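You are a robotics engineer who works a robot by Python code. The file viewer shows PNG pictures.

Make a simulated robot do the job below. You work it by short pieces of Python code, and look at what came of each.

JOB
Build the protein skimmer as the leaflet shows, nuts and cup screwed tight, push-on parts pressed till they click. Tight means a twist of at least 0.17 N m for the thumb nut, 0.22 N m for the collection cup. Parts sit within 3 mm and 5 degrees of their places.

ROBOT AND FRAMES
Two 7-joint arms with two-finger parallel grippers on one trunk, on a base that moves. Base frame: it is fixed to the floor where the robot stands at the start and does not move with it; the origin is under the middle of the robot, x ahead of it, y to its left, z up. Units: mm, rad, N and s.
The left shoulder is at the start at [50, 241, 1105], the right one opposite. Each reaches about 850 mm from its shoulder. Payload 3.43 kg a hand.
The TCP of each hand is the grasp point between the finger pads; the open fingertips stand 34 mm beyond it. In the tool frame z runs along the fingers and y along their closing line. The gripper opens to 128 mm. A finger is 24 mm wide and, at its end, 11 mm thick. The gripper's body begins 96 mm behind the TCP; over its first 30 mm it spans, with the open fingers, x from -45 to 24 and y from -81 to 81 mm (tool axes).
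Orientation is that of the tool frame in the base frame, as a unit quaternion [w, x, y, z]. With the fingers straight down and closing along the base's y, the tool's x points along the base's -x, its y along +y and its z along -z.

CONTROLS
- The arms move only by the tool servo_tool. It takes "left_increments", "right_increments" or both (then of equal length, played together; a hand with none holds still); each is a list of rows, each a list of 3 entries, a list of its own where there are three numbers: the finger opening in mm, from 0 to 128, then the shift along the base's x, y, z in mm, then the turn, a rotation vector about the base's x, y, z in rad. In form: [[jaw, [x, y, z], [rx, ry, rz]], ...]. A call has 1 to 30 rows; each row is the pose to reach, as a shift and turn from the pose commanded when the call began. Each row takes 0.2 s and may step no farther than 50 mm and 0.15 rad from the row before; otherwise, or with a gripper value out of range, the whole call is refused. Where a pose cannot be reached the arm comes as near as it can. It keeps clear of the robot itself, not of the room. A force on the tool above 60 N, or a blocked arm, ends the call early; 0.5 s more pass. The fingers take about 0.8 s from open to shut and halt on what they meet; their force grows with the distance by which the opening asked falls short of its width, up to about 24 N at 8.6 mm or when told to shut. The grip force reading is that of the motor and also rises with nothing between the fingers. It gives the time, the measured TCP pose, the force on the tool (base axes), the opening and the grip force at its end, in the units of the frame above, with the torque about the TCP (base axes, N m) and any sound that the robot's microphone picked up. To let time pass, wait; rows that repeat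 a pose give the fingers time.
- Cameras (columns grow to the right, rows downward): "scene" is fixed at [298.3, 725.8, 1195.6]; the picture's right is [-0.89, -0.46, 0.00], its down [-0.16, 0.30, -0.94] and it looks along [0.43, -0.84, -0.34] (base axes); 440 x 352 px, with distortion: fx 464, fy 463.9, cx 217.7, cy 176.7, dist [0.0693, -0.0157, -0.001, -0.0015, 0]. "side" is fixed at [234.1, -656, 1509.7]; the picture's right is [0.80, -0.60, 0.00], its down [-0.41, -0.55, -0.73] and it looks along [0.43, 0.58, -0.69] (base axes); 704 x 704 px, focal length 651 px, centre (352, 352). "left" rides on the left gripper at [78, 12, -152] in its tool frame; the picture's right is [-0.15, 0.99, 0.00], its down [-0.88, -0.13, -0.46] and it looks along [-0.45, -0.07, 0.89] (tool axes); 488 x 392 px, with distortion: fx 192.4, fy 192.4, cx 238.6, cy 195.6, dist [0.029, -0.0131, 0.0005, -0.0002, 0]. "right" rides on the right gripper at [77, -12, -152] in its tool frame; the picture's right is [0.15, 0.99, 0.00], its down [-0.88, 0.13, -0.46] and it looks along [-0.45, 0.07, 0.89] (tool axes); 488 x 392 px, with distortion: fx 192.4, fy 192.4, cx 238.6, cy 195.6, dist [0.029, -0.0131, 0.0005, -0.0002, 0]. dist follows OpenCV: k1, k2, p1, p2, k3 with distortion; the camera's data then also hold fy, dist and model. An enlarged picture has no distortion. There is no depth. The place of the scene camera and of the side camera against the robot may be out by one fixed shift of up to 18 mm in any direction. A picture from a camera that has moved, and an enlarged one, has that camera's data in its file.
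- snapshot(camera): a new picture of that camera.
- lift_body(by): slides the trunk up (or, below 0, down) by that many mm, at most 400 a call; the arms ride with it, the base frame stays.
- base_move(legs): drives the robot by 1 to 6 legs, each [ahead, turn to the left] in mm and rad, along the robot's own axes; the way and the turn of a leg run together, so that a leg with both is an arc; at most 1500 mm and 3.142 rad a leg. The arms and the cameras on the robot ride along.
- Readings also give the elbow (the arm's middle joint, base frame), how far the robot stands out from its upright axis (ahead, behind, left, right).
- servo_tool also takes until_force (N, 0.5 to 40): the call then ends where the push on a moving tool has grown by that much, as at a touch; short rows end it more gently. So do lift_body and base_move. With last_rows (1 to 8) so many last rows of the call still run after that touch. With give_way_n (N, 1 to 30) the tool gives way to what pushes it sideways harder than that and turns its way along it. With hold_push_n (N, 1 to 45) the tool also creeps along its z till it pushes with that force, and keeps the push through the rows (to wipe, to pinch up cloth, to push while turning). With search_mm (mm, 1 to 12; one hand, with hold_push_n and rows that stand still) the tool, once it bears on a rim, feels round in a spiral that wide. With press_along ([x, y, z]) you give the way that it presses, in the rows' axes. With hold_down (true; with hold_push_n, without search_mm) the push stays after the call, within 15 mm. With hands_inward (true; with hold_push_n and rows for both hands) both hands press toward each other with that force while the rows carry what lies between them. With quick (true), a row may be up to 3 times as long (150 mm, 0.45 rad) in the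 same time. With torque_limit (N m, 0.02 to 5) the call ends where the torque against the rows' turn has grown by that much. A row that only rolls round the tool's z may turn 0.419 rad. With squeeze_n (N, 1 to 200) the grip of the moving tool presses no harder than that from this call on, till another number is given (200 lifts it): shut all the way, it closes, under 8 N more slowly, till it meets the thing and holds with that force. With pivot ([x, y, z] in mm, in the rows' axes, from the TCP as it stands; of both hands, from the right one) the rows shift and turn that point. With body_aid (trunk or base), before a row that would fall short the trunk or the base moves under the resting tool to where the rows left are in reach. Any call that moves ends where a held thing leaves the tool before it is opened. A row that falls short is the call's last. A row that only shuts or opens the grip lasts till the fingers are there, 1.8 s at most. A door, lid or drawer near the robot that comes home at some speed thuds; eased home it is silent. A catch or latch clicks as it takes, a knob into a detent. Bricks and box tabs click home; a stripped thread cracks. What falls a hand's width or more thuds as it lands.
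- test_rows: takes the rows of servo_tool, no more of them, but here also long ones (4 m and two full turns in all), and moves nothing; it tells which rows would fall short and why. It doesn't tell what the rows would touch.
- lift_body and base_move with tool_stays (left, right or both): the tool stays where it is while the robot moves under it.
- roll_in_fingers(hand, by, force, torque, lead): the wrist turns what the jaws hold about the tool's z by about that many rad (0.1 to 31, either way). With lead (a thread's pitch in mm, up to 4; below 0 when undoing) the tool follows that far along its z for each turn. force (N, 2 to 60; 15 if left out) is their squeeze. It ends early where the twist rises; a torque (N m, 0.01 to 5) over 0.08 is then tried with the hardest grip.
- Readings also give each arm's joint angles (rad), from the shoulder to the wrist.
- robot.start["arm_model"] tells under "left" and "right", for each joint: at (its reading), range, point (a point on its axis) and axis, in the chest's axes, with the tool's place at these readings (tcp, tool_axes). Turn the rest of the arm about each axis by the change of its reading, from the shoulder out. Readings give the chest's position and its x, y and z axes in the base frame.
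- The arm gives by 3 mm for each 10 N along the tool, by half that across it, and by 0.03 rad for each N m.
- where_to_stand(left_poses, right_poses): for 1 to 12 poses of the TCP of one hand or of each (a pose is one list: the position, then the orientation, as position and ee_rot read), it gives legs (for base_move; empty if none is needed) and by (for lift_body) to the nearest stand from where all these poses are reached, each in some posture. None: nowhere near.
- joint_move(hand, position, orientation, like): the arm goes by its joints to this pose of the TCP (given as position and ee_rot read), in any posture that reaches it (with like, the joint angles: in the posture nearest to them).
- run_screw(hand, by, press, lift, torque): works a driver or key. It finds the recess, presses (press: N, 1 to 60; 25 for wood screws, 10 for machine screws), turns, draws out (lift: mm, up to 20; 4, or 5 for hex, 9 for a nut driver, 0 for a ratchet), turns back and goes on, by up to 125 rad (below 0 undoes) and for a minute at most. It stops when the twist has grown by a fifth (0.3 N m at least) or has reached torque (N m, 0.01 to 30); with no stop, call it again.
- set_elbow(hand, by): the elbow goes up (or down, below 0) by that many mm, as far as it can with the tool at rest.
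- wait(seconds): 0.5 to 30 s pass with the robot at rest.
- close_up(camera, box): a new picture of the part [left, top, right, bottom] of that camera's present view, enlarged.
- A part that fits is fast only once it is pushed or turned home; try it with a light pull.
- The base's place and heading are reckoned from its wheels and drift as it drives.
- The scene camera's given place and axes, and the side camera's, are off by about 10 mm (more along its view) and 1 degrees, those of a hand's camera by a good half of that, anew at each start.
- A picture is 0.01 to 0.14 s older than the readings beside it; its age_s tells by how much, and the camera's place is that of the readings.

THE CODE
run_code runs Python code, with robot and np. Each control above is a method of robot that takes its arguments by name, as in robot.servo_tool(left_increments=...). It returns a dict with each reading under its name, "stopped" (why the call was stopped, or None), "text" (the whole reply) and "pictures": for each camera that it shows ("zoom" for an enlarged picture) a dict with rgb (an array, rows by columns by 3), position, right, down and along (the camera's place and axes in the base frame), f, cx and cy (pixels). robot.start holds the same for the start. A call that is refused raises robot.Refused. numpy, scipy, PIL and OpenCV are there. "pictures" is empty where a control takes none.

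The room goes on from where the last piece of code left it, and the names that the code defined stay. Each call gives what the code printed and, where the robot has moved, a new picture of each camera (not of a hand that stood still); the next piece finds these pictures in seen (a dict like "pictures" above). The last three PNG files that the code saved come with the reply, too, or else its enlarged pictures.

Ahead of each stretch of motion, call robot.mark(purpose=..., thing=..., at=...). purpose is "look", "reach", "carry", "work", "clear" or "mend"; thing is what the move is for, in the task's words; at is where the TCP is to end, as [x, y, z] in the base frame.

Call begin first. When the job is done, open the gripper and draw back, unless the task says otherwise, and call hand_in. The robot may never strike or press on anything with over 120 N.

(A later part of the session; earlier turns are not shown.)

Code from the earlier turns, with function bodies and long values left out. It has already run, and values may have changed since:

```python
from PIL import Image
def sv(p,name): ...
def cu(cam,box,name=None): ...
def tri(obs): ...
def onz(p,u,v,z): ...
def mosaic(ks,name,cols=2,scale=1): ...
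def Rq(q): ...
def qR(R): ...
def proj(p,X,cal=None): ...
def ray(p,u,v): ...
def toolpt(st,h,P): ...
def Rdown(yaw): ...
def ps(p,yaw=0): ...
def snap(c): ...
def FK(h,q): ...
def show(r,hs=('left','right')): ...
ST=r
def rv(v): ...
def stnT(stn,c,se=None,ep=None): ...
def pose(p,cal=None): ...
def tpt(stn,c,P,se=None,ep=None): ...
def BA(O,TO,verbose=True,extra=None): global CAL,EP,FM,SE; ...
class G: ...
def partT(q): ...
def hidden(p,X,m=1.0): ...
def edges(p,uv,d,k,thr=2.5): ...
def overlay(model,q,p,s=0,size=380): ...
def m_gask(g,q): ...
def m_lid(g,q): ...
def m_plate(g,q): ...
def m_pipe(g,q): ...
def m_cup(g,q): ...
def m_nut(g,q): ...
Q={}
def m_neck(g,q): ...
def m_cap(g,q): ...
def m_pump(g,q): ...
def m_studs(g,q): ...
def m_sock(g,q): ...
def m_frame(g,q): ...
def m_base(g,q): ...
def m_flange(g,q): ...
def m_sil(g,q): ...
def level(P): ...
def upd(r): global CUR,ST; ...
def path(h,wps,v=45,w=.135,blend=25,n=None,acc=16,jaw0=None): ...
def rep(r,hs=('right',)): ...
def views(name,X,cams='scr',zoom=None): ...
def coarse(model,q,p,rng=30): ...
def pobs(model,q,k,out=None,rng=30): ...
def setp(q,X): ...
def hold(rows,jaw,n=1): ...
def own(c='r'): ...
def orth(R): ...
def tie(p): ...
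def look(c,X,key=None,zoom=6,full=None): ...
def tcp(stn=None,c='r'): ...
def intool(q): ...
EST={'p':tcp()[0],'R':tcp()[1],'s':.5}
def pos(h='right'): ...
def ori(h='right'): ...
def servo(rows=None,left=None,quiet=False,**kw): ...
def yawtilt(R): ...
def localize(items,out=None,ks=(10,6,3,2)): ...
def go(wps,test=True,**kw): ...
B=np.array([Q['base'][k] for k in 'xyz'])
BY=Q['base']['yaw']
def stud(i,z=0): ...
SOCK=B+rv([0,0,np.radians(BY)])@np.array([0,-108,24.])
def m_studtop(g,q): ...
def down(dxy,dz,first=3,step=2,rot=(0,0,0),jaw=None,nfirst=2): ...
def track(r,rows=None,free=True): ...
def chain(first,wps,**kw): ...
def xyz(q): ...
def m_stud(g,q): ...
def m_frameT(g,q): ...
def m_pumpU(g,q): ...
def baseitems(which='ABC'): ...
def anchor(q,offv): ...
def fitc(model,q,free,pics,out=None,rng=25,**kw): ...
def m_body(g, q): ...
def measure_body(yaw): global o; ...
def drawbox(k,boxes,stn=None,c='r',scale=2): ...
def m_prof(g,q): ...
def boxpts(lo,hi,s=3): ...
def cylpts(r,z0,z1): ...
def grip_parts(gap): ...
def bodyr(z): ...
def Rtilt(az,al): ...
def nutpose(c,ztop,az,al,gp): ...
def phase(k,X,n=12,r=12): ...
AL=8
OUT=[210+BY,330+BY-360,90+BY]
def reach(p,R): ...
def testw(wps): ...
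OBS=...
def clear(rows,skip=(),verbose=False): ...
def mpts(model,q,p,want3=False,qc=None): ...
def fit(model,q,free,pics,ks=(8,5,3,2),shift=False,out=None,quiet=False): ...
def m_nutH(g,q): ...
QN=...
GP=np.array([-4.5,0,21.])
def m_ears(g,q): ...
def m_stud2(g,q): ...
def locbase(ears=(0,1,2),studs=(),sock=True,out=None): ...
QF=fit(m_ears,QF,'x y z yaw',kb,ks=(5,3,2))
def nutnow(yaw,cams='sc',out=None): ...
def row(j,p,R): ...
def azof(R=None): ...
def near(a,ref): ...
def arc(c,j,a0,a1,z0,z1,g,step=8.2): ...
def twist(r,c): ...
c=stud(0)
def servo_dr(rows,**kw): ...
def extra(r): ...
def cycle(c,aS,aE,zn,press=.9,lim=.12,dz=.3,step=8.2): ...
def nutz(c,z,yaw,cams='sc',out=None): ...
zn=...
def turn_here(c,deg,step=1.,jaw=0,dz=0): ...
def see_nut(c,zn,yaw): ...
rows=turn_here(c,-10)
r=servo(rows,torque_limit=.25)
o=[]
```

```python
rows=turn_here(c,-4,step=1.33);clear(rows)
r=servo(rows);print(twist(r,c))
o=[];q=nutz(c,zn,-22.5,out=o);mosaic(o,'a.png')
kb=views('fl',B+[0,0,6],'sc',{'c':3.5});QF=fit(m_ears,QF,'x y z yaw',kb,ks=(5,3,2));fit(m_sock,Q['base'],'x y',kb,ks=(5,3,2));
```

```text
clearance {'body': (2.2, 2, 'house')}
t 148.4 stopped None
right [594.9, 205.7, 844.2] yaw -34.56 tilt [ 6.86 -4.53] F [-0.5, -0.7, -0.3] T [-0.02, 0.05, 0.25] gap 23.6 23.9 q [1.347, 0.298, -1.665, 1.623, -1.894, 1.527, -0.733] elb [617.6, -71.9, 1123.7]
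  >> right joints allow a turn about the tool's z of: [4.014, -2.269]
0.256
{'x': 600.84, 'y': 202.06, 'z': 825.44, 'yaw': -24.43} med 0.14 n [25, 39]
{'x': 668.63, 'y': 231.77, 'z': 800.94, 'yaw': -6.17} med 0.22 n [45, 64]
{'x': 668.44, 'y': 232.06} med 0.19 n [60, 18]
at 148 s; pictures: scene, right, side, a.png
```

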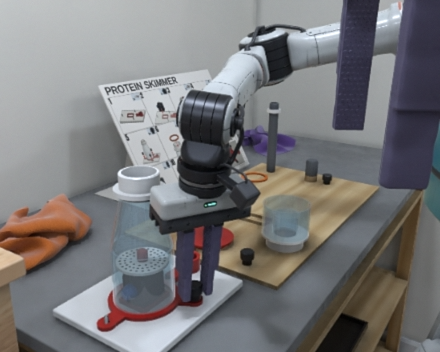

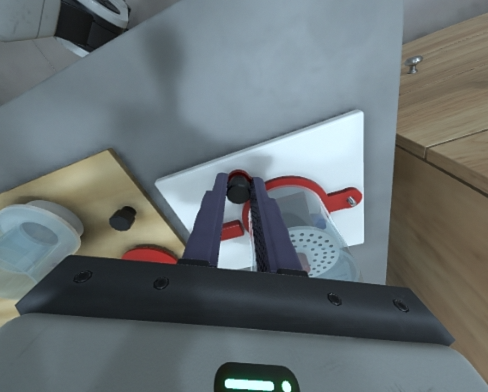

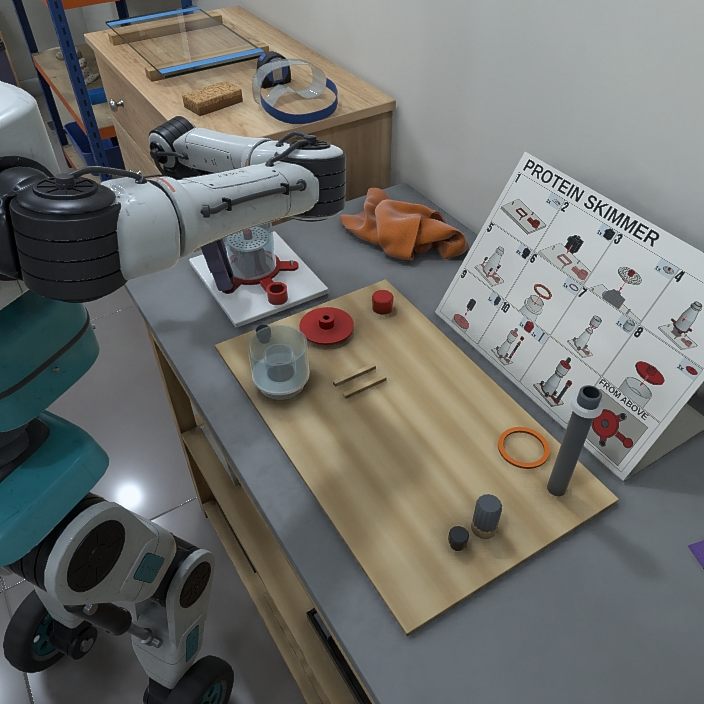

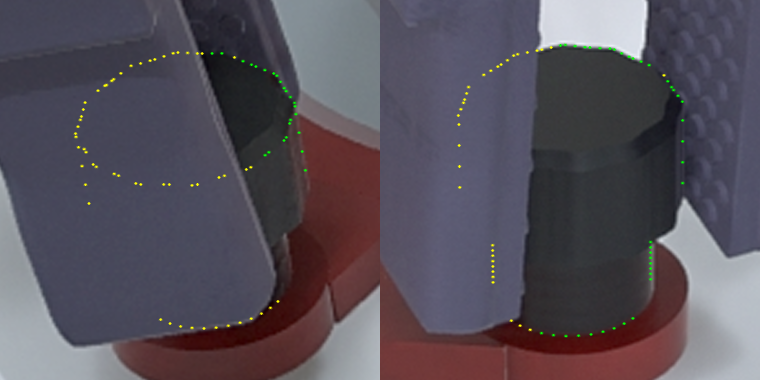

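```python
cpos=np.array(ST['chest position']);CA=np.array(ST['chest axes'])
def onplane(k,u,v,p0,n):
    o_,d=ray(k,u,v);return o_+d*((p0-o_)@n)/(d@n)
def edge_gap(X): return round(float(429+0.095*X[1]-X[0]),1)
for n,(u,v),yl in [('knee hub',(193,568),-170),('knee front',(216,562),-170),('wheel front',(236,672),-190),('hip',(165,520),-200)]:
    X=onplane('s0',u,v,cpos+yl*CA[1],CA[1]);print(n,X,(X-cpos)@CA.T,edge_gap(X))
ks_=look('s',[330,-100,700],'s_rob',zoom=2);kc_=look('c',[330,0,800],'c_rob',zoom=2)
mosaic(['s_rob','c_rob'],'a.png')
for i in (2,):
    poses=[list(p)+qR(R) for p,R in [nutpose(stud(i),826,OUT[i]+b,AL,GP) for b in(45,20,0,-20,-45,-55)]]
    print(robot.where_to_stand(right_poses=poses)['text'])
```

```text
knee hub [334.92 -43.78 447.16] [ 103.31 -169.99 -747.34] 89.9
knee front [382.16 -21.25 382.26] [ 155.65 -169.99 -812.24] 44.8
wheel front [342.78 -62.18 -10.41] [  102.48  -189.99 -1204.91] 80.3
hip [312.92 -87.5  682.05] [  64.64 -199.99 -512.45] 107.8
legs: [[0.0, 1.25], [237.2, 0.0], [0.0, -1.25]]
by: 0.0
at 148 s; pictures: scene, side, a.png
```

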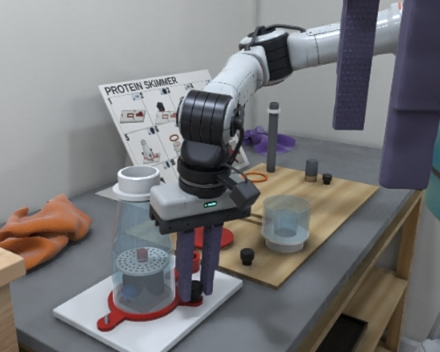

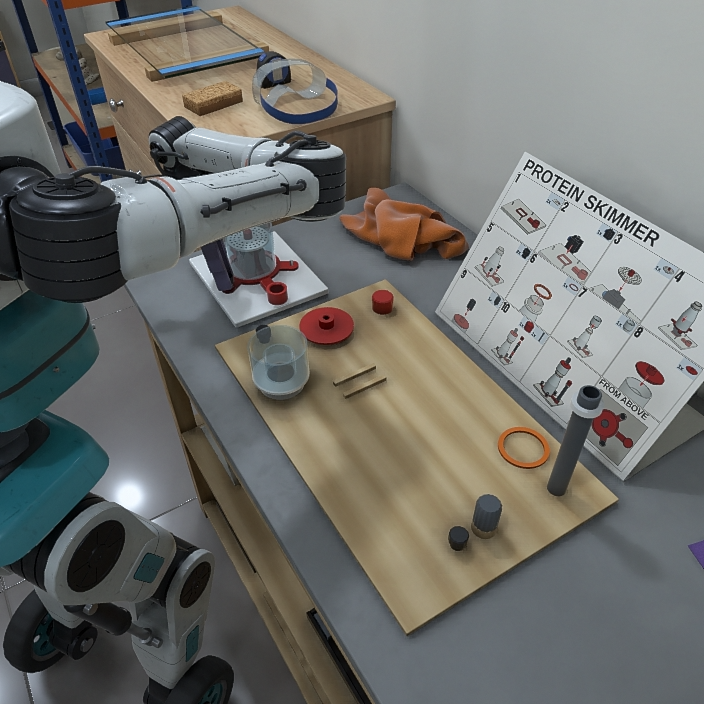

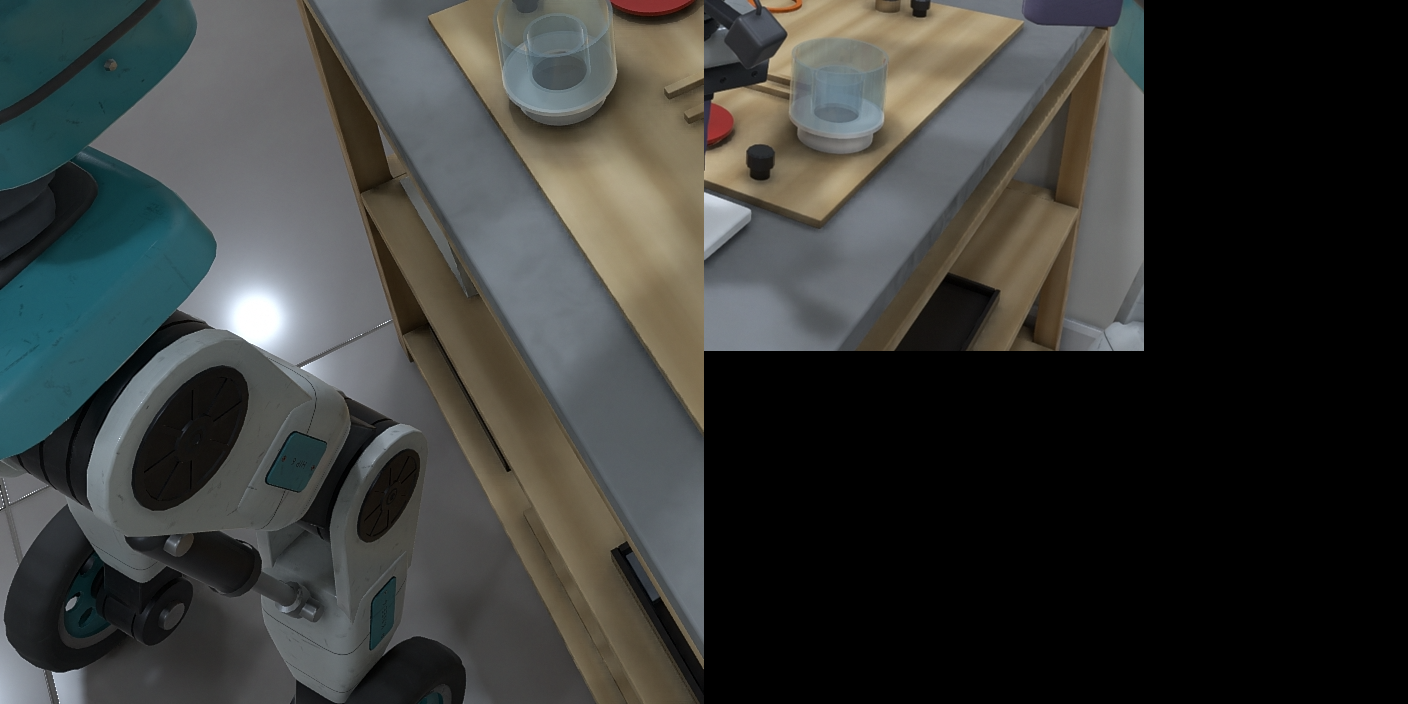

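```python
N2=np.array([584.2,52.75,813.55])
for s in(0,15,25,35):
    sh=-s*CA[0]
    pg,Rg=nutpose(N2,N2[2],129.4,AL,GP)
    w=[(pos()+[-30,-20,40],ori()),(pg+[0,0,40],Rg),(pg,Rg),(pg+[-30,60,50],Rg),([540,230,880],Rg),([610,330,880],Rg)]+[nutpose(stud(2),826,OUT[2]+b,AL,GP) for b in(45,20,0,-20,-45,-55)]
    print(s,testw([(np.array(p)+sh,R) for p,R in w]))
    w=[(pos()+[-30,-20,60],ori()),([553.6,-48.9,940],-60),([553.6,-48.9,875],-60),([553.6,-48.9,920],-60),([600,100,1100],-60),([668,232,1110],-60)]
    print(' cup',testw([(np.array(p)+sh,R) for p,R in w]))
```

```text
0 right hand would fall short: row 9, 10, 11, 12 (row 9: the arm would meet the robot's body; short by 1.0 mm and 0.07 rad; the last pose is in reach with the trunk moved by -50.0 mm; with body_aid the robot looks for a place from which the rows are in reach)
 cup every row is in reach
15 every row is in reach
 cup every row is in reach
25 every row is in reach
 cup every row is in reach
35 every row is in reach
 cup right hand would fall short: row 2, 3, 4 (row 2: joint 4 at its end (1 is at the shoulder); short by 25.0 mm and 0.052 rad; another posture of the arm reaches the last pose; with body_aid the robot looks for a place from which the rows are in reach)
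at 148 s; pictures: scene, side
```

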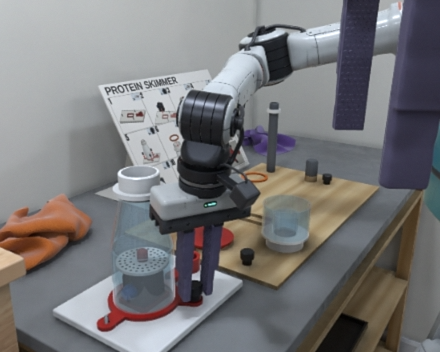

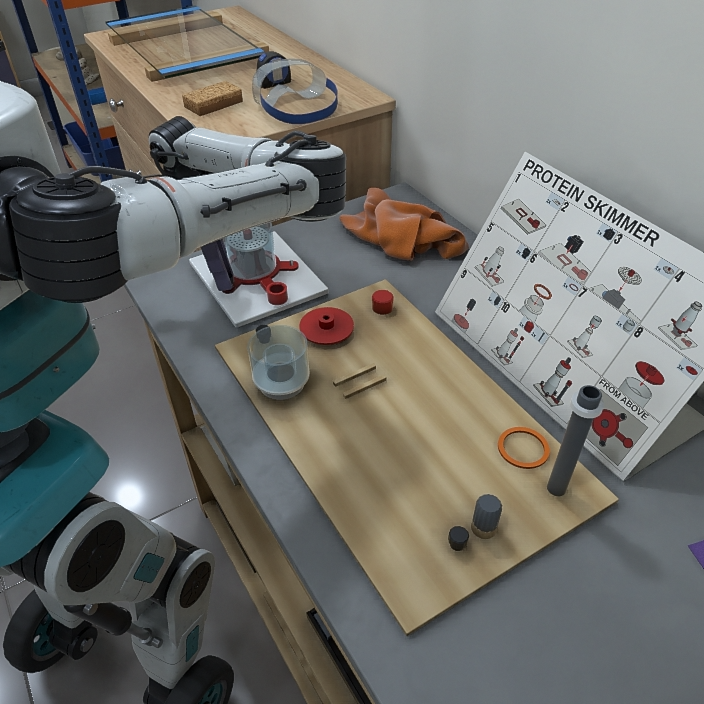

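```python
def release(c,back=24,rise=16):
    t=turn_here(c,back,step=8)
    return [[27.5,[0,0,0],[0,0,0.015]]]+[[j,(np.array(d)+[0,0,rise*(i+1)/len(t)]).tolist(),w] for i,(j,(_,d,w)) in enumerate(zip(np.linspace(27.5,31,len(t)),t))]
pg,Rg=nutpose(N2,N2[2],159.4,AL,GP)
rows=chain(release(c),[([565,165,890],None,36),(pg+[0,0,62]-25*CA[0],Rg,42)],blend=10)
print(clear(rows),clear(rows[2:]))
robot.mark(purpose='clear',thing='thumb nut',at=(pos()+rows[3][1]).tolist())
r=servo(rows[:4])
robot.mark(purpose='reach',thing='thumb nut',at=pg.tolist())
rows=go([([568,160,890],None,36),(pg+[0,0,62]-25*CA[0],Rg,42)],blend=10);assert clear(rows)>4
r=servo(rows)
r=upd(robot.base_move(legs=[[25,0]]));track(r,free=False);rep(r);print(r['robot x, y, heading'],r['chest position'])
r=servo(go([(pg+[0,0,20],Rg,42)]))
o=[];QN2=fit(m_nutH,setp(QN,N2),'x y z yaw',['s1_nuts','c1_nuts'],ks=(4,3,2))
k=views('nut',N2-[0,0,10],'r',{'r':6});q=fitc(m_nutH,QN2,'x y yaw',k,out=o);g=intool(q);print(g)
localize([(m_nutH,QN2,k[0]),(m_cup,Q['cup'],views('cup',xyz(Q['cup'])-[0,0,30],'r',{'r':2.5})[0]),(m_sock,Q['base'],views('S',SOCK,'r',{'r':5})[0])],o,ks=(14,8,5,3,2));print(intool(QN2))
mosaic(o,'a.png',4)
```

```text
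clearance {'cup': (13.5, 10, 'tip'), 'body': (1.3, 0, 'fing'), 'sock': (53.9, 3, 'tip')}
clearance {'cup': (13.5, 8, 'tip'), 'body': (5.4, 0, 'tip'), 'sock': (53.9, 1, 'tip')}
1.3 5.4
t 149.7 stopped None
right [594.5, 203.9, 860.8] yaw -11.18 tilt [ 8.03 -1.24] F [0.5, 0.2, 0.0] T [0.03, -0.03, -0.03] gap 30.2 0.0 q [1.398, 0.347, -1.686, 1.719, -1.89, 1.485, -1.093] elb [620.6, -83.0, 1142.3]
  >> right joints allow a turn about the tool's z of: [4.363, -1.92]
clearance {'cup': (13.5, 6, 'tip'), 'body': (15.7, 0, 'tip'), 'sock': (53.8, 0, 'tip')}
t 151.6 stopped None
right [553.6, 44.6, 893.8] yaw -20.35 tilt [ 7.47 -2.38] F [0.4, -0.1, 0.4] T [-0.02, -0.01, 0.02] gap 41.7 0.0 q [1.426, 0.836, -1.679, 2.309, -1.895, 1.566, -0.848] elb [610.9, -232.8, 1155.5]
  >> right joints allow a turn about the tool's z of: [4.014, -2.269]
t 153.2 stopped stopped in leg 1: the robot was blocked (the scanner: something stands in the base's way); the commanded pose is now the measured one
right [553.8, 44.8, 893.9] yaw -20.35 tilt [ 7.47 -2.38] F [-0.1, 0.5, 0.4] T [0.0, -0.02, -0.04] gap 41.7 0.1 q [1.426, 0.834, -1.677, 2.307, -1.894, 1.566, -0.848] elb [611.6, -230.9, 1159.4]
  >> stops so far: 1
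  >> stopped in leg 1: the robot was blocked (the scanner: something stands in the base's way); the commanded pose is now the measured one
[167.3, 64.1, 0.442] [168.4, 65.2, 1194.5]
t 154.5 stopped None
right [577.0, 55.2, 854.8] yaw -20.42 tilt [ 7.57 -3.11] F [-1.2, 0.4, 0.2] T [0.04, -0.02, 0.01] gap 41.7 0.0 q [1.358, 0.792, -1.724, 2.171, -1.981, 1.499, -0.915] elb [611.9, -219.8, 1144.9]
  >> right joints allow a turn about the tool's z of: [4.189, -2.094]
  >> stops so far: 1
{'x': 584.18, 'y': 52.73, 'z': 813.49, 'yaw': 24.4} med 0.13 n [72, 72]
{'x': 583.57, 'y': 52.41, 'yaw': 24.08} med 0.22 n [79]
[-1.82  0.33 41.83]
localized [576.59  55.41 855.06] (-20.27, array([ 7.58, -3.15])) was [577.09  55.24 854.47] med 0.19 [80, 116, 33]
[-2.01  0.36 42.3 ]
at 154 s; pictures: scene, right, side, a.png
```

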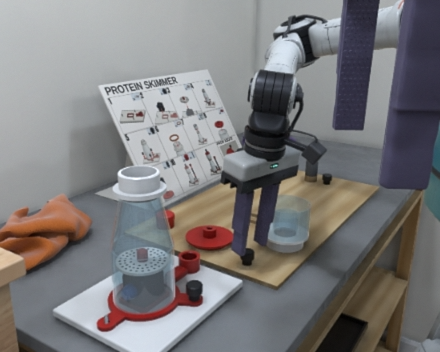

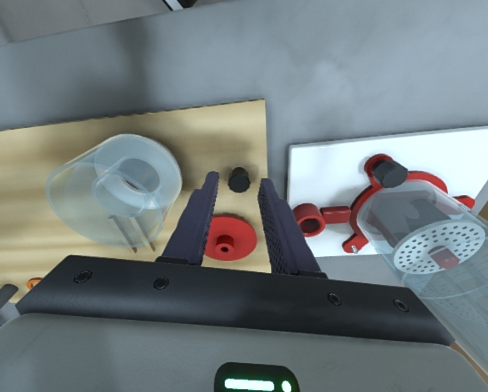

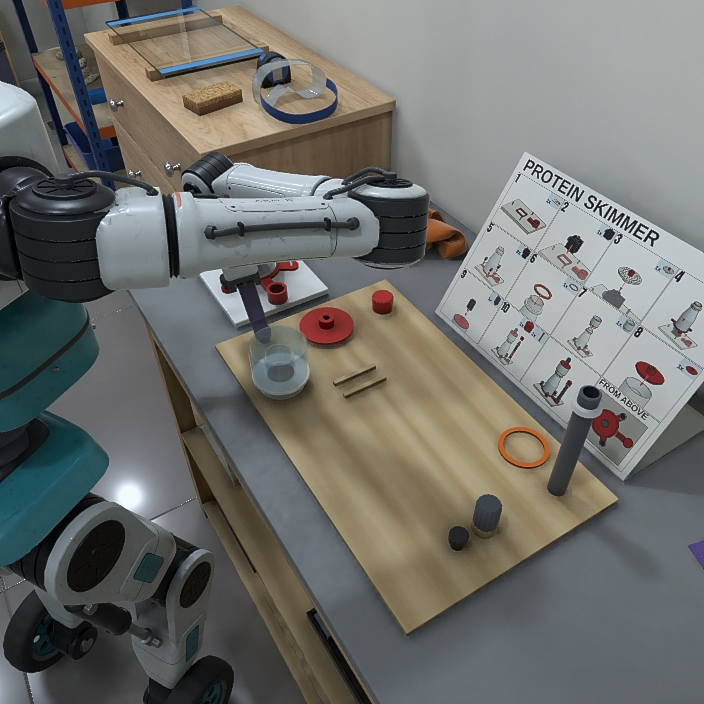

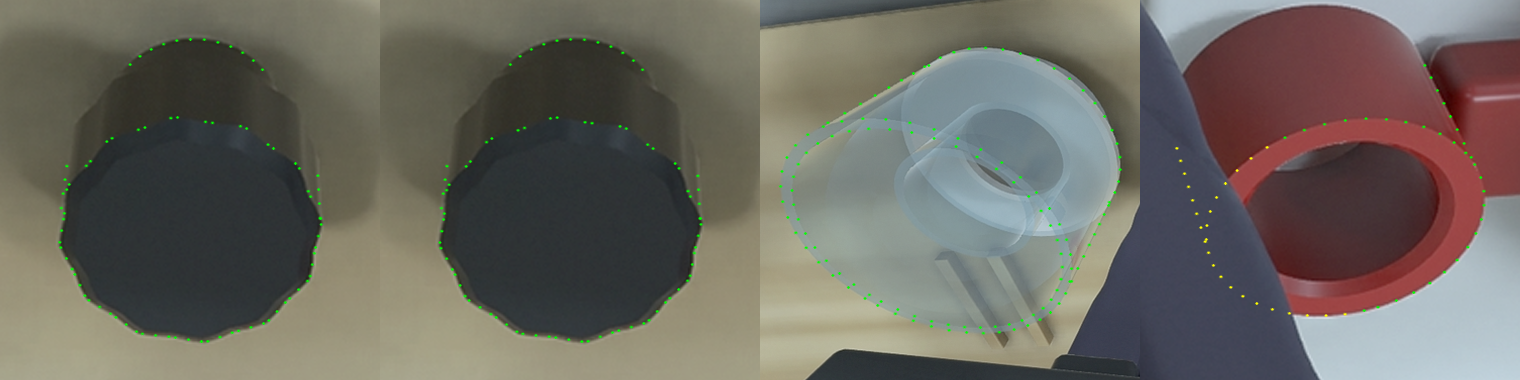

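```python
for al in(5.5,6,6.5):
    for be in(0,20,30,45,52):
        p,R=nutpose(stud(0),825.5,210+BY+be,al,GP);d={}
        for n,X in grip_parts(31).items():
            W=X@R.T+p-B;d[n]=round(float((np.hypot(W[:,0],W[:,1])-bodyr(W[:,2])).min()),1)
        print(al,be,d)
    sh=np.array([0,0,70]);pg,Rg=nutpose(N2,N2[2],159.4,al,GP);pc,Rc=nutpose(stud(2),840,OUT[2]+45,al,GP)
    w=[(pg,Rg),(pg+[-10,20,50],Rg),([545,225,905],Rc),([600,325,945],Rc)]+[(p+sh,R) for p,R in [nutpose(stud(2),826,OUT[2]+b,al,GP) for b in(45,20,0,-20,-45,-55)]]
    print(testw(w),[reach(*a) for a in w])
# the box on the gripper's back, seen in the scene camera
k=views('grip',tcp()[0]+tcp()[1]@[-10,0,-120],'c',{'c':4})[0]
GB=[([-24,-66,-145],[24,66,-96]),([-45,-19,-140],[-22,19,-96])]
Image.fromarray(drawbox(k,GB)).save('a.png');Image.fromarray(drawbox('s3_fing',GB,scale=1)).save('b.png')
```

```text
5.5 0 {'tip': 22.3, 'fing': 25.0, 'house': 32.2, 'box': 11.0, 'wrist': 30.5, 'cam': 96.5}
5.5 20 {'tip': 16.1, 'fing': 18.8, 'house': 27.7, 'box': 7.0, 'wrist': 29.5, 'cam': 92.1}
5.5 30 {'tip': 11.5, 'fing': 13.5, 'house': 22.2, 'box': 5.2, 'wrist': 28.3, 'cam': 86.7}
5.5 45 {'tip': 5.7, 'fing': 5.7, 'house': 10.5, 'box': 5.9, 'wrist': 25.7, 'cam': 76.9}
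5.5 52 {'tip': 3.6, 'fing': 2.5, 'house': 3.7, 'box': 7.5, 'wrist': 24.1, 'cam': 71.6}
every row is in reach [333, 323, 434, 545, 574, 585, 592, 595, 596, 594]
6 0 {'tip': 22.2, 'fing': 25.2, 'house': 33.4, 'box': 12.3, 'wrist': 32.0, 'cam': 98.0}
6 20 {'tip': 16.0, 'fing': 19.0, 'house': 28.9, 'box': 8.2, 'wrist': 30.9, 'cam': 93.5}
6 30 {'tip': 11.4, 'fing': 13.7, 'house': 23.5, 'box': 6.4, 'wrist': 29.6, 'cam': 88.2}
6 45 {'tip': 5.6, 'fing': 5.8, 'house': 11.7, 'box': 6.6, 'wrist': 26.8, 'cam': 78.3}
6 52 {'tip': 3.5, 'fing': 2.7, 'house': 5.0, 'box': 8.0, 'wrist': 25.2, 'cam': 73.0}
every row is in reach [332, 322, 435, 545, 574, 586, 593, 598, 598, 596]
6.5 0 {'tip': 22.1, 'fing': 25.4, 'house': 34.6, 'box': 13.5, 'wrist': 33.5, 'cam': 99.4}
6.5 20 {'tip': 15.9, 'fing': 19.2, 'house': 30.2, 'box': 9.5, 'wrist': 32.3, 'cam': 94.9}
6.5 30 {'tip': 11.3, 'fing': 13.9, 'house': 24.7, 'box': 7.5, 'wrist': 31.0, 'cam': 89.6}
6.5 45 {'tip': 5.5, 'fing': 6.0, 'house': 13.0, 'box': 7.4, 'wrist': 28.0, 'cam': 79.7}
6.5 52 {'tip': 3.4, 'fing': 2.8, 'house': 6.2, 'box': 8.6, 'wrist': 26.3, 'cam': 74.4}
every row is in reach [331, 321, 435, 546, 575, 588, 595, 600, 600, 598]
at 154 s; pictures: scene, side, a.png, b.png
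```

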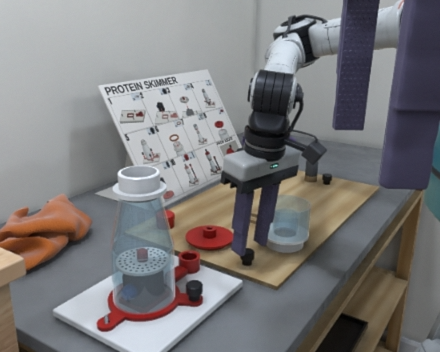

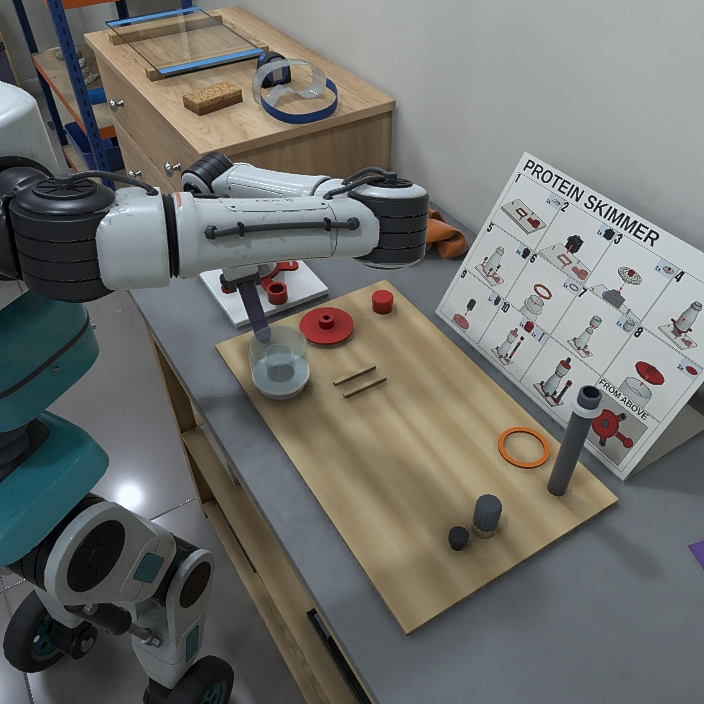

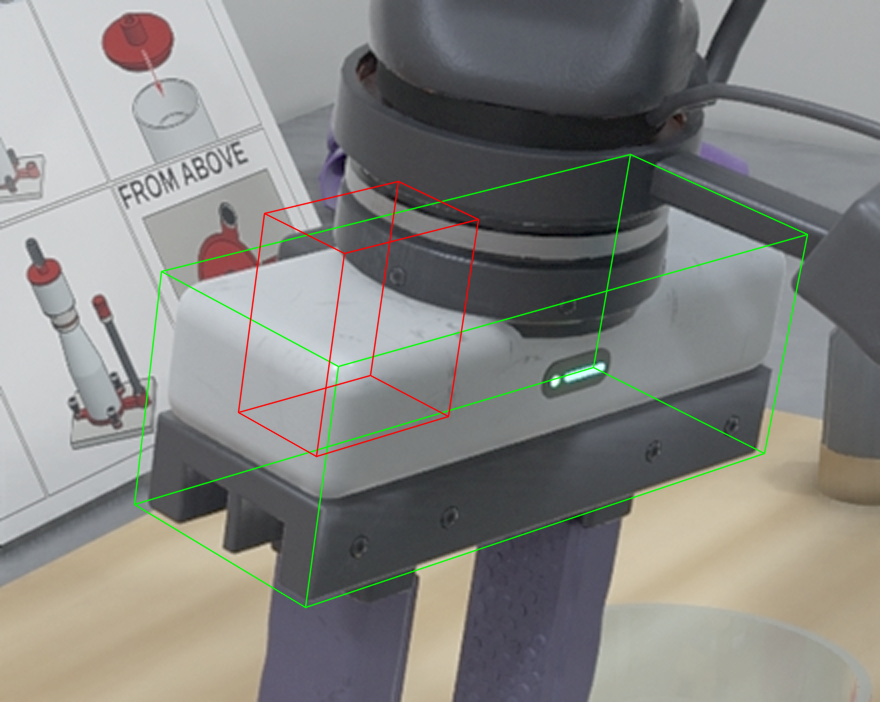

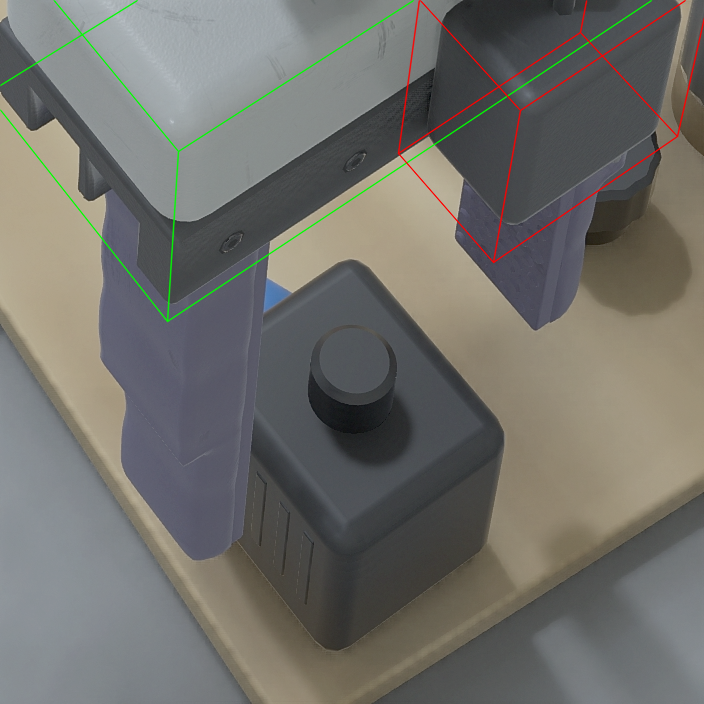

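```python
AL=6
OBS['nutA']=(stud(0)[:2],[0,826],[12.5,12.5])
pg,Rg=nutpose(N2,N2[2],159.4,AL,GP)
robot.mark(purpose='reach',thing='thumb nut',at=pg.tolist())
r=servo(hold(path('right',[(pg,Rg,36)]),0,1))
assert 22<r['right_finger_gap']<26
k=views('nut',N2-[0,0,10],'r',{'r':6});q=fitc(m_nutH,QN2,'x y yaw',k,rng=12);gp=intool(q);print(gp)
c=stud(2);pa,Ra=nutpose(c,840.5,OUT[2]+46.5,AL,gp)
rows=go([(pg+[-3,6,40],None,0),([545,215,915],Ra,0),([595,325,945],Ra,0),(pa+[-20,30,85],Ra,0)],blend=12,acc=14)
assert clear(rows)>8
robot.mark(purpose='carry',thing='thumb nut',at=(pa-[0,0,12]).tolist())
r=servo(rows)
r=upd(robot.lift_body(by=-70));track(r,[[0,[0,0,-70],[0,0,0]]],r['stopped'] is None);rep(r);print(r['chest position'])
```

```text
t 156.0 stopped None
right [578.3, 55.7, 832.5] yaw -21.01 tilt [ 5.48 -1.83] F [0.0, 0.6, -0.2] T [0.0, -0.05, 0.0] gap 23.8 24.4 q [1.312, 0.81, -1.733, 2.126, -1.998, 1.429, -0.951] elb [604.3, -230.4, 1133.8]
  >> right joints allow a turn about the tool's z of: [4.363, -2.094]
  >> stops so far: 1
{'x': 583.47, 'y': 52.94, 'yaw': 24.02} med 0.37 n [67]
[-3.75 -0.13 20.28]
clearance {'cup': (34.7, 0, 'fing'), 'body': (36.0, 4, 'house'), 'sock': (57.8, 2, 'tip'), 'nutA': (49.0, 4, 'tip')}
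t 158.8 stopped None
right [651.9, 340.0, 944.7] yaw -50.02 tilt [ 4.01 -4.14] F [0.3, 0.0, -0.2] T [0.03, -0.01, 0.02] gap 23.8 24.3 q [1.525, -0.182, -1.534, 0.744, -1.716, 1.625, -0.901] elb [555.5, 66.2, 1181.8]
  >> right joints allow a turn about the tool's z of: [3.84, -2.094]
  >> stops so far: 1
t 160.3 stopped None
right [654.0, 339.7, 874.7] yaw -50.11 tilt [ 3.9  -4.35] F [0.6, -1.5, -0.5] T [0.01, 0.01, -0.01] gap 23.8 23.8 q [1.527, -0.185, -1.531, 0.737, -1.717, 1.632, -0.904] elb [556.6, 67.1, 1112.0]
  >> stops so far: 1
[168.7, 64.8, 1123.8]
at 160 s; pictures: scene, right, left, side, 377_zoom.png
```

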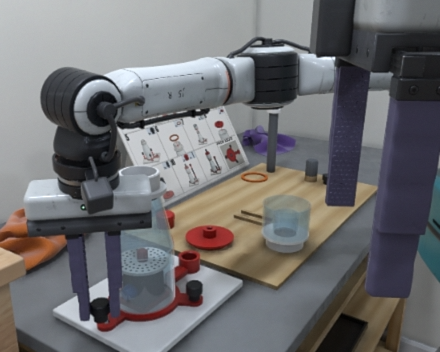

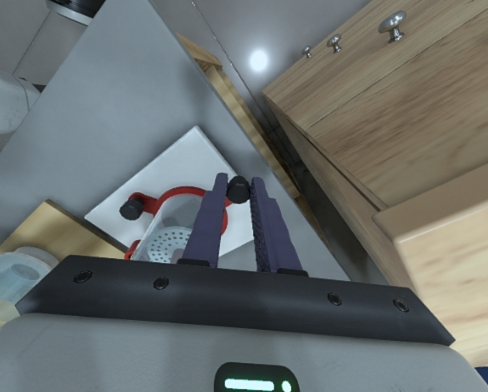

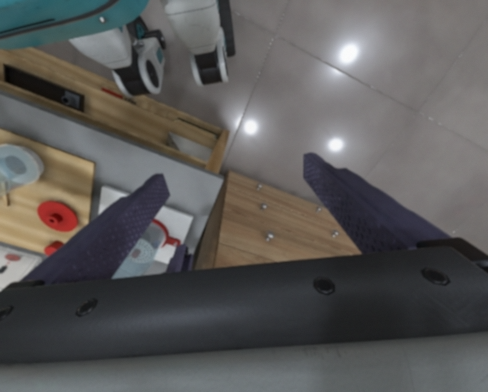

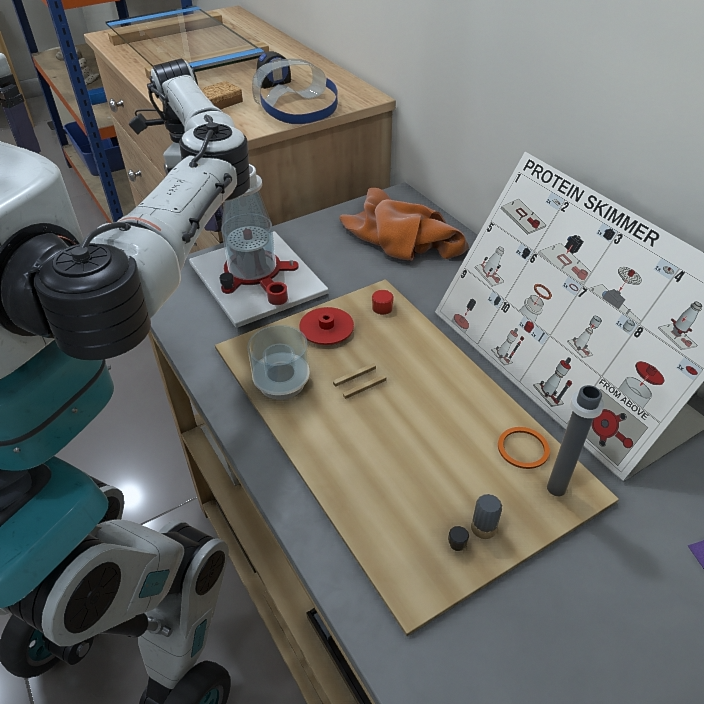

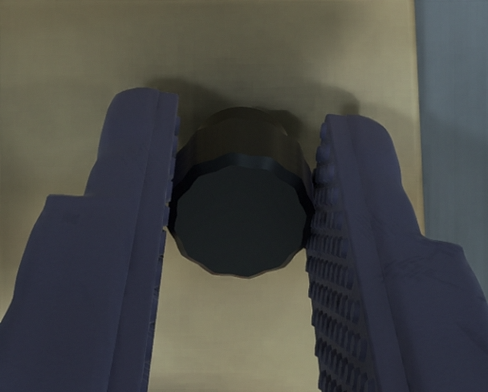

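```python
rows=go([(pa+[0,0,6],Ra,0),(pa,Ra,0)],blend=3,acc=10);assert clear(rows)>4
r=servo(rows)
print(testw([nutpose(c,826,OUT[2]+b,AL,gp) for b in(45,20,0,-20,-47)]))
o=[]
QA=dict(setp(QN,[600.84,202.1,825.45]),yaw=-24.4)
it=[(m_ears,dict(QF,ears=(2,)),views('e2',stud(2,6),'r',{'r':5})[0]),(m_ears,dict(QF,ears=(0,)),views('e0',stud(0,6),'r',{'r':5})[0])]
it.append((m_nutH,QA,it[1][2]));localize(it,o,ks=(10,6,4,3,2))
p,R=tcp();q0=setp(dict(QN,yaw=24.+OUT[2]+46.5-159.4),p+R@gp)
k=views('nut',xyz(q0)-[0,0,15],'cr',zoom={'r':6})
q2=fit(m_nutH,q0,'x y yaw',k[1:],out=o,ks=(5,3,2));print(intool(q2),xyz(q2))
q=fit(m_nutH,q2,'x y z yaw',k,out=o,ks=(8,6,4,3,2));print(intool(q))
print('stud',c,pobs(m_stud2,setp({},c),k[0],o,5),pobs(m_nutH,setp(q,[c[0],c[1],q['z']]),k[0],None,10))
mosaic(o,'a.png',4)
```

```text
clearance {'body': (5.7, 2, 'box')}
t 161.5 stopped None
right [672.6, 310.3, 860.1] yaw -49.99 tilt [ 3.6  -4.46] F [-0.1, -0.4, -0.3] T [0.01, -0.01, -0.04] gap 23.8 23.8 q [1.501, -0.07, -1.543, 0.85, -1.723, 1.613, -0.906] elb [577.6, 40.2, 1102.4]
  >> right joints allow a turn about the tool's z of: [3.84, -2.094]
  >> stops so far: 1
every row is in reach
localized [673.36 310.17 860.37] (-49.99, array([ 3.69, -4.46])) was [672.72 310.26 860.23] med 0.19 [31, 23, 81]
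{'x': 676.96, 'y': 305.57, 'yaw': -4.69} med 0.34 n [68]
[-3.8  -0.19 20.29] [676.96 305.57 840.57]
{'x': 677.26, 'y': 305.25, 'z': 839.84, 'yaw': -4.47} med 0.37 n [57, 68]
[-4.17 -0.16 21.06]
c57_nut [0.3 0.4] 21; c57_nut [-0.9 -2. ] 60; stud [676.45 305.71 795.09] ('c57_nut', np.float64(229.99281681105862), np.float64(291.1731795257956)) ('c57_nut', np.float64(215.29061431681427), np.float64(119.73690722833743))
at 161 s; pictures: scene, right, side, a.png
```

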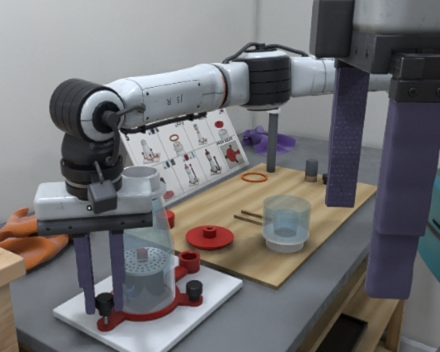

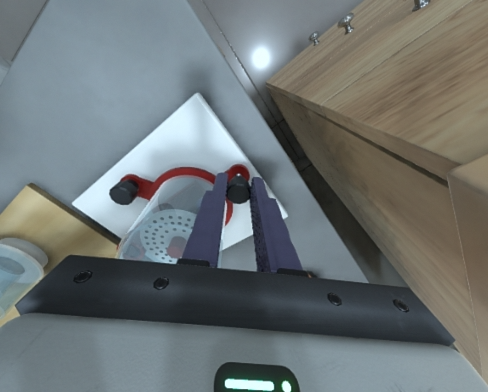

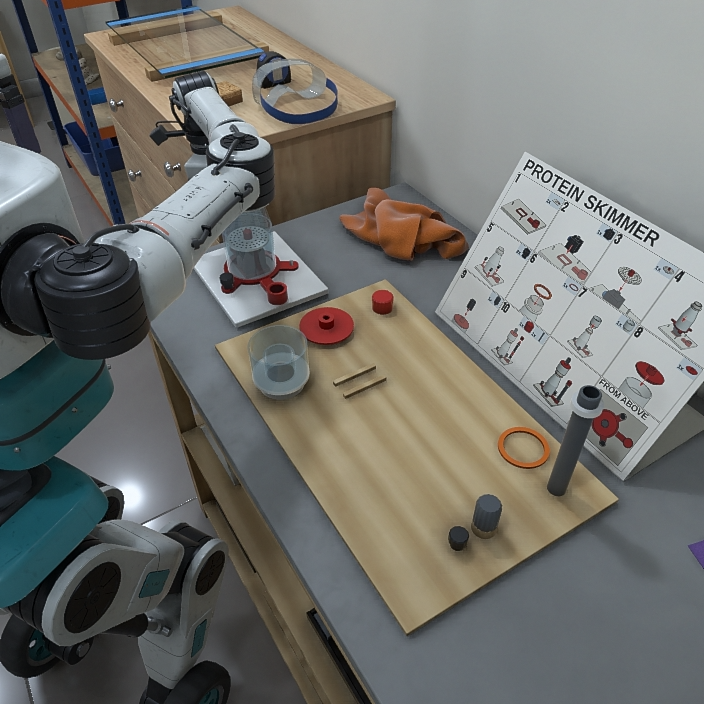

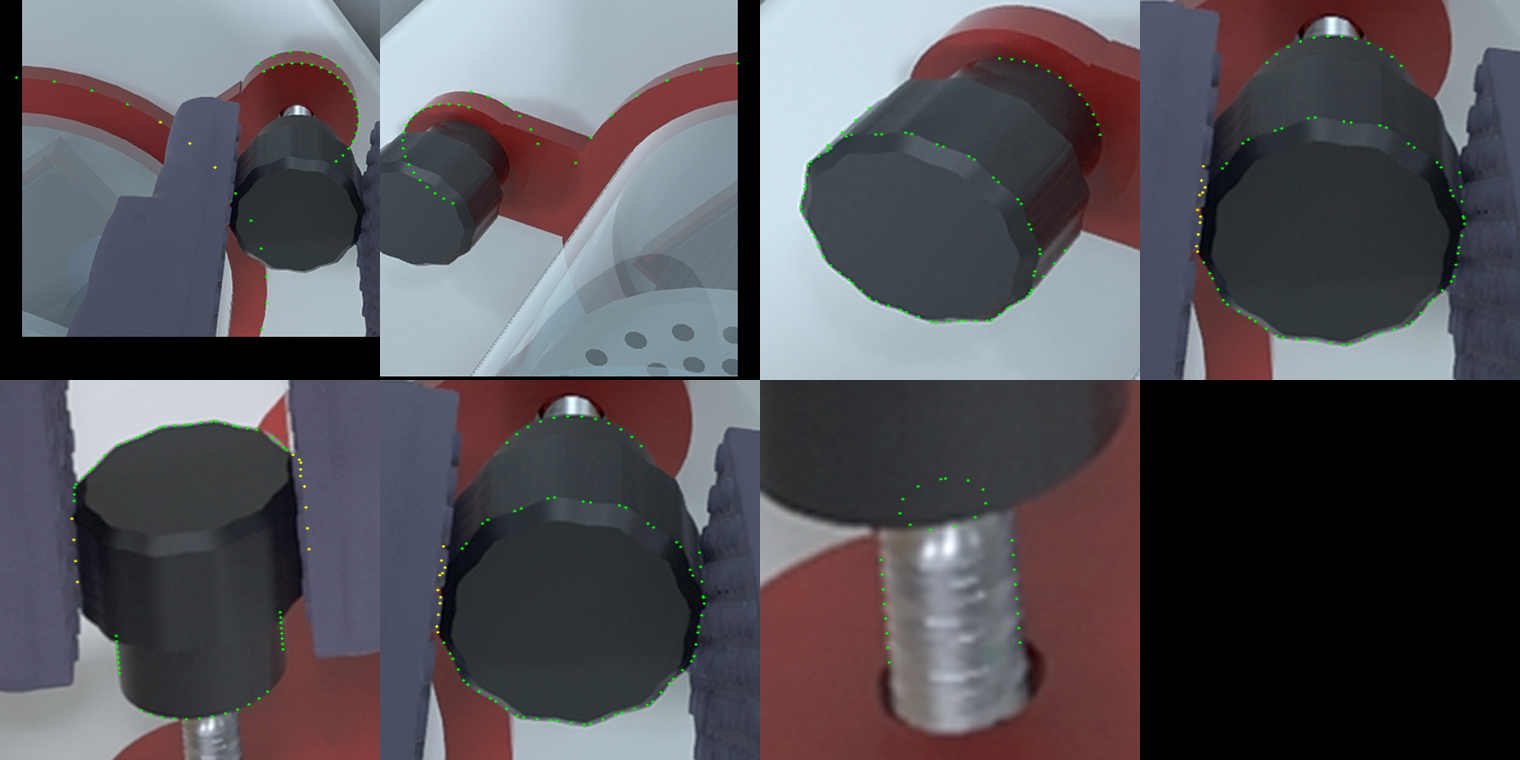

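```python
gp=np.array([-4.05,-.17,20.8]);anchor(setp({},[677.15,305.35,840.05]),gp)
c=np.array([676.5,305.55,795.1])
r=servo_dr(down((-.65,.2),12.8,first=3.5,step=1.6),until_force=8);rep(r)
def nutz(c,z,yaw,cams='sc',out=None,free='x y z yaw'):
    q0=setp(dict(QN,yaw=yaw),[c[0],c[1],z]);k=views('nut',xyz(q0)-[0,0,15],cams,zoom={'r':6})
    return fit(m_nutH,q0,free,k,out=out,ks=(5,3,2))
o=[];yw=-4.5;q=nutz(c,828.5,yw,'c',o,'z yaw')
assert r['stopped'] is None and q['z']<829.2
SW=46.5
r=servo_dr(arc(c,0,near(azof(),OUT[2]),OUT[2]-SW,827.0,826.7,gp),torque_limit=.12);rep(r);print(twist(r,c))
yw-=2*SW;q=nutz(c,828.2,yw,'c',o,'z yaw');zn=q['z'];mosaic(o,'a.png')
```

```text
t 163.3 stopped None
right [672.2, 309.6, 848.2] yaw -50.00 tilt [ 3.76 -4.4 ] F [-1.2, -0.2, 1.4] T [-0.01, 0.0, -0.03] gap 23.8 23.8 q [1.482, -0.073, -1.553, 0.843, -1.731, 1.592, -0.906] elb [578.6, 40.8, 1094.7]
  >> right joints allow a turn about the tool's z of: [4.014, -2.094]
  >> stops so far: 1
{'z': 828.53, 'yaw': -3.96} med 0.41 n [52]
t 166.1 stopped None
right [682.0, 309.5, 847.7] yaw -142.72 tilt [-4.95 -3.6 ] F [1.2, -0.5, 3.7] T [-0.03, -0.03, 0.03] gap 23.8 23.9 q [1.466, -0.148, -1.471, 0.564, -1.67, 1.635, 0.503] elb [563.3, 57.3, 1093.4]
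  >> right joints allow a turn about the tool's z of: [2.443, -3.491]
  >> stops so far: 1
0.023
{'z': 827.6, 'yaw': -89.3} med 0.62 n [22]
at 166 s; pictures: scene, right, side, a.png
```

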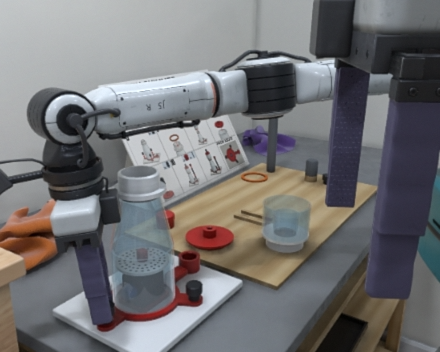

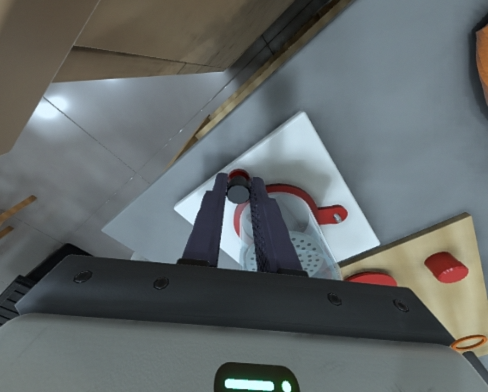

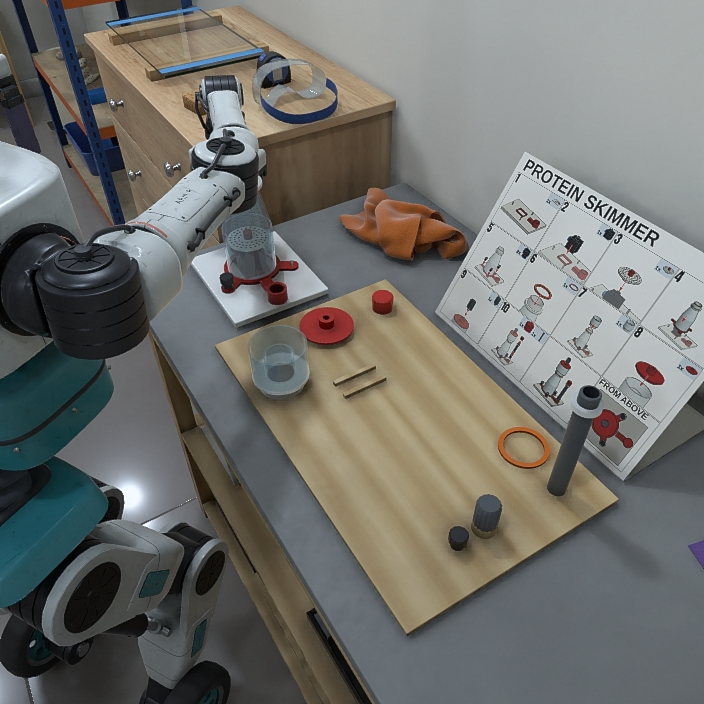

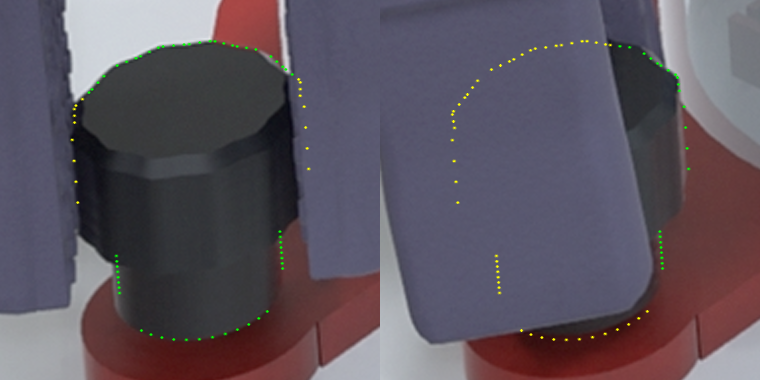

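```python
def regrip(c,aS,zn,cams,yw,o):
    a=near(azof(),aS-45);z=(pos()+ori()@gp)[2]
    r=servo_dr(hold([[30.5,[0,0,0],[0,0,0]]]+arc(c,30.5,a,aS,z,zn,gp,8.5),0));print('grip',r['right_finger_gap'],r['right_ft_force'],twist(r,c),extra(r)[1:],end=' ')
    assert r['stopped'] is None and 22<r['right_finger_gap']<26
    return nutz(c,zn,yw,cams,o,'z yaw' if len(cams)<2 else 'x y z yaw')
def stroke(c,aS,aE,zn,press=.5,lim=.12,step=8.5):
    r=servo_dr(arc(c,0,aS,aE,zn-press,zn-press-(aS-aE)/360,gp,step),torque_limit=lim)
    print(' turn t',r['t'],'az %.1f'%near(azof(Rq(r['right_ee_rot'])),aE),r['right_position'],r['right_ft_force'],'twist',twist(r,c),'elbow z',r['right_elbow'][2],extra(r)[1:]);return r
zn=828.5-.258;o=[]
for i in range(10):
    q=regrip(c,OUT[2]+SW,zn,'c',yw,o)
    if abs(q['z']-zn)>.55: print('not sinking as expected');break
    r=stroke(c,OUT[2]+SW,OUT[2]-SW,zn,press=1. if i<2 else .4);zn-=.258;yw=q['yaw']-2*SW
    if r['stopped'] or abs(twist(r,c))>.1 or r['right_elbow'][2]<1060: break
mosaic(o[-4:],'a.png',4)
```

```text
grip 23.7 [-0.2, 0.3, -0.1] -0.01 [] {'z': 828.28, 'yaw': -95.89} med 0.45 n [56]
 turn t 172.6 az 37.1 [681.0, 308.2, 848.2] [0.4, 2.9, 3.3] twist 0.042 elbow z 1096.8 []
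grip 23.5 [1.4, 1.3, -0.2] 0.007 [] {'z': 827.92, 'yaw': -191.11} med 0.34 n [56]
 turn t 178.9 az 37.4 [682.7, 309.8, 848.3] [1.2, 0.2, 3.2] twist 0.026 elbow z 1094.0 []
grip 23.2 [-0.9, 0.5, -0.2] -0.008 [] {'z': 827.64, 'yaw': -284.4} med 0.23 n [55]
 turn t 185.4 az 37.6 [681.5, 310.1, 847.7] [1.2, 0.6, 0.8] twist 0.018 elbow z 1093.9 []
grip 23.2 [0.7, -0.2, -0.2] 0.018 [] {'z': 827.38, 'yaw': -377.01} med 0.26 n [56]
 turn t 192.2 az 37.4 [681.4, 308.6, 846.2] [1.3, -0.7, -0.4] twist 0.003 elbow z 1093.6 []
grip 23.2 [-0.2, 0.5, -0.6] 0.049 [] {'z': 827.11, 'yaw': -469.72} med 0.32 n [56]
 turn t 198.5 az 37.4 [682.3, 310.5, 847.3] [0.8, -1.4, 3.3] twist 0.038 elbow z 1095.7 []
grip 23.0 [-0.1, -1.6, 0.6] 0.028 [] {'z': 826.78, 'yaw': -563.71} med 0.29 n [54]
 turn t 205.0 az 37.3 [682.5, 309.4, 846.1] [2.5, 1.9, 2.7] twist 0.012 elbow z 1095.4 []
grip 23.5 [-0.8, -0.4, 0.5] 0.016 [] {'z': 826.55, 'yaw': -656.16} med 0.33 n [55]
 turn t 212.1 az 37.4 [681.3, 309.1, 846.2] [1.1, -0.9, 3.1] twist 0.022 elbow z 1096.0 []
grip 23.7 [0.1, 0.1, -0.3] -0.011 [] {'z': 826.34, 'yaw': -749.37} med 0.38 n [62]
 turn t 218.6 az 37.5 [681.6, 308.4, 845.1] [1.1, -0.3, 0.3] twist 0.035 elbow z 1097.7 []
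grip 23.8 [0.3, 1.5, 0.1] 0.061 [] {'z': 826.05, 'yaw': -842.24} med 0.34 n [62]
 turn t 225.1 az 37.6 [682.8, 308.4, 845.1] [0.5, 2.3, 3.0] twist 0.023 elbow z 1095.7 []
grip 23.7 [0.6, -1.5, 0.0] -0.017 [] {'z': 825.79, 'yaw': -937.16} med 0.27 n [56]
 turn t 231.5 az 37.1 [681.6, 310.0, 844.9] [2.9, 2.6, 0.1] twist 0.05 elbow z 1099.5 []
at 231 s; pictures: scene, right, side, a.png
```

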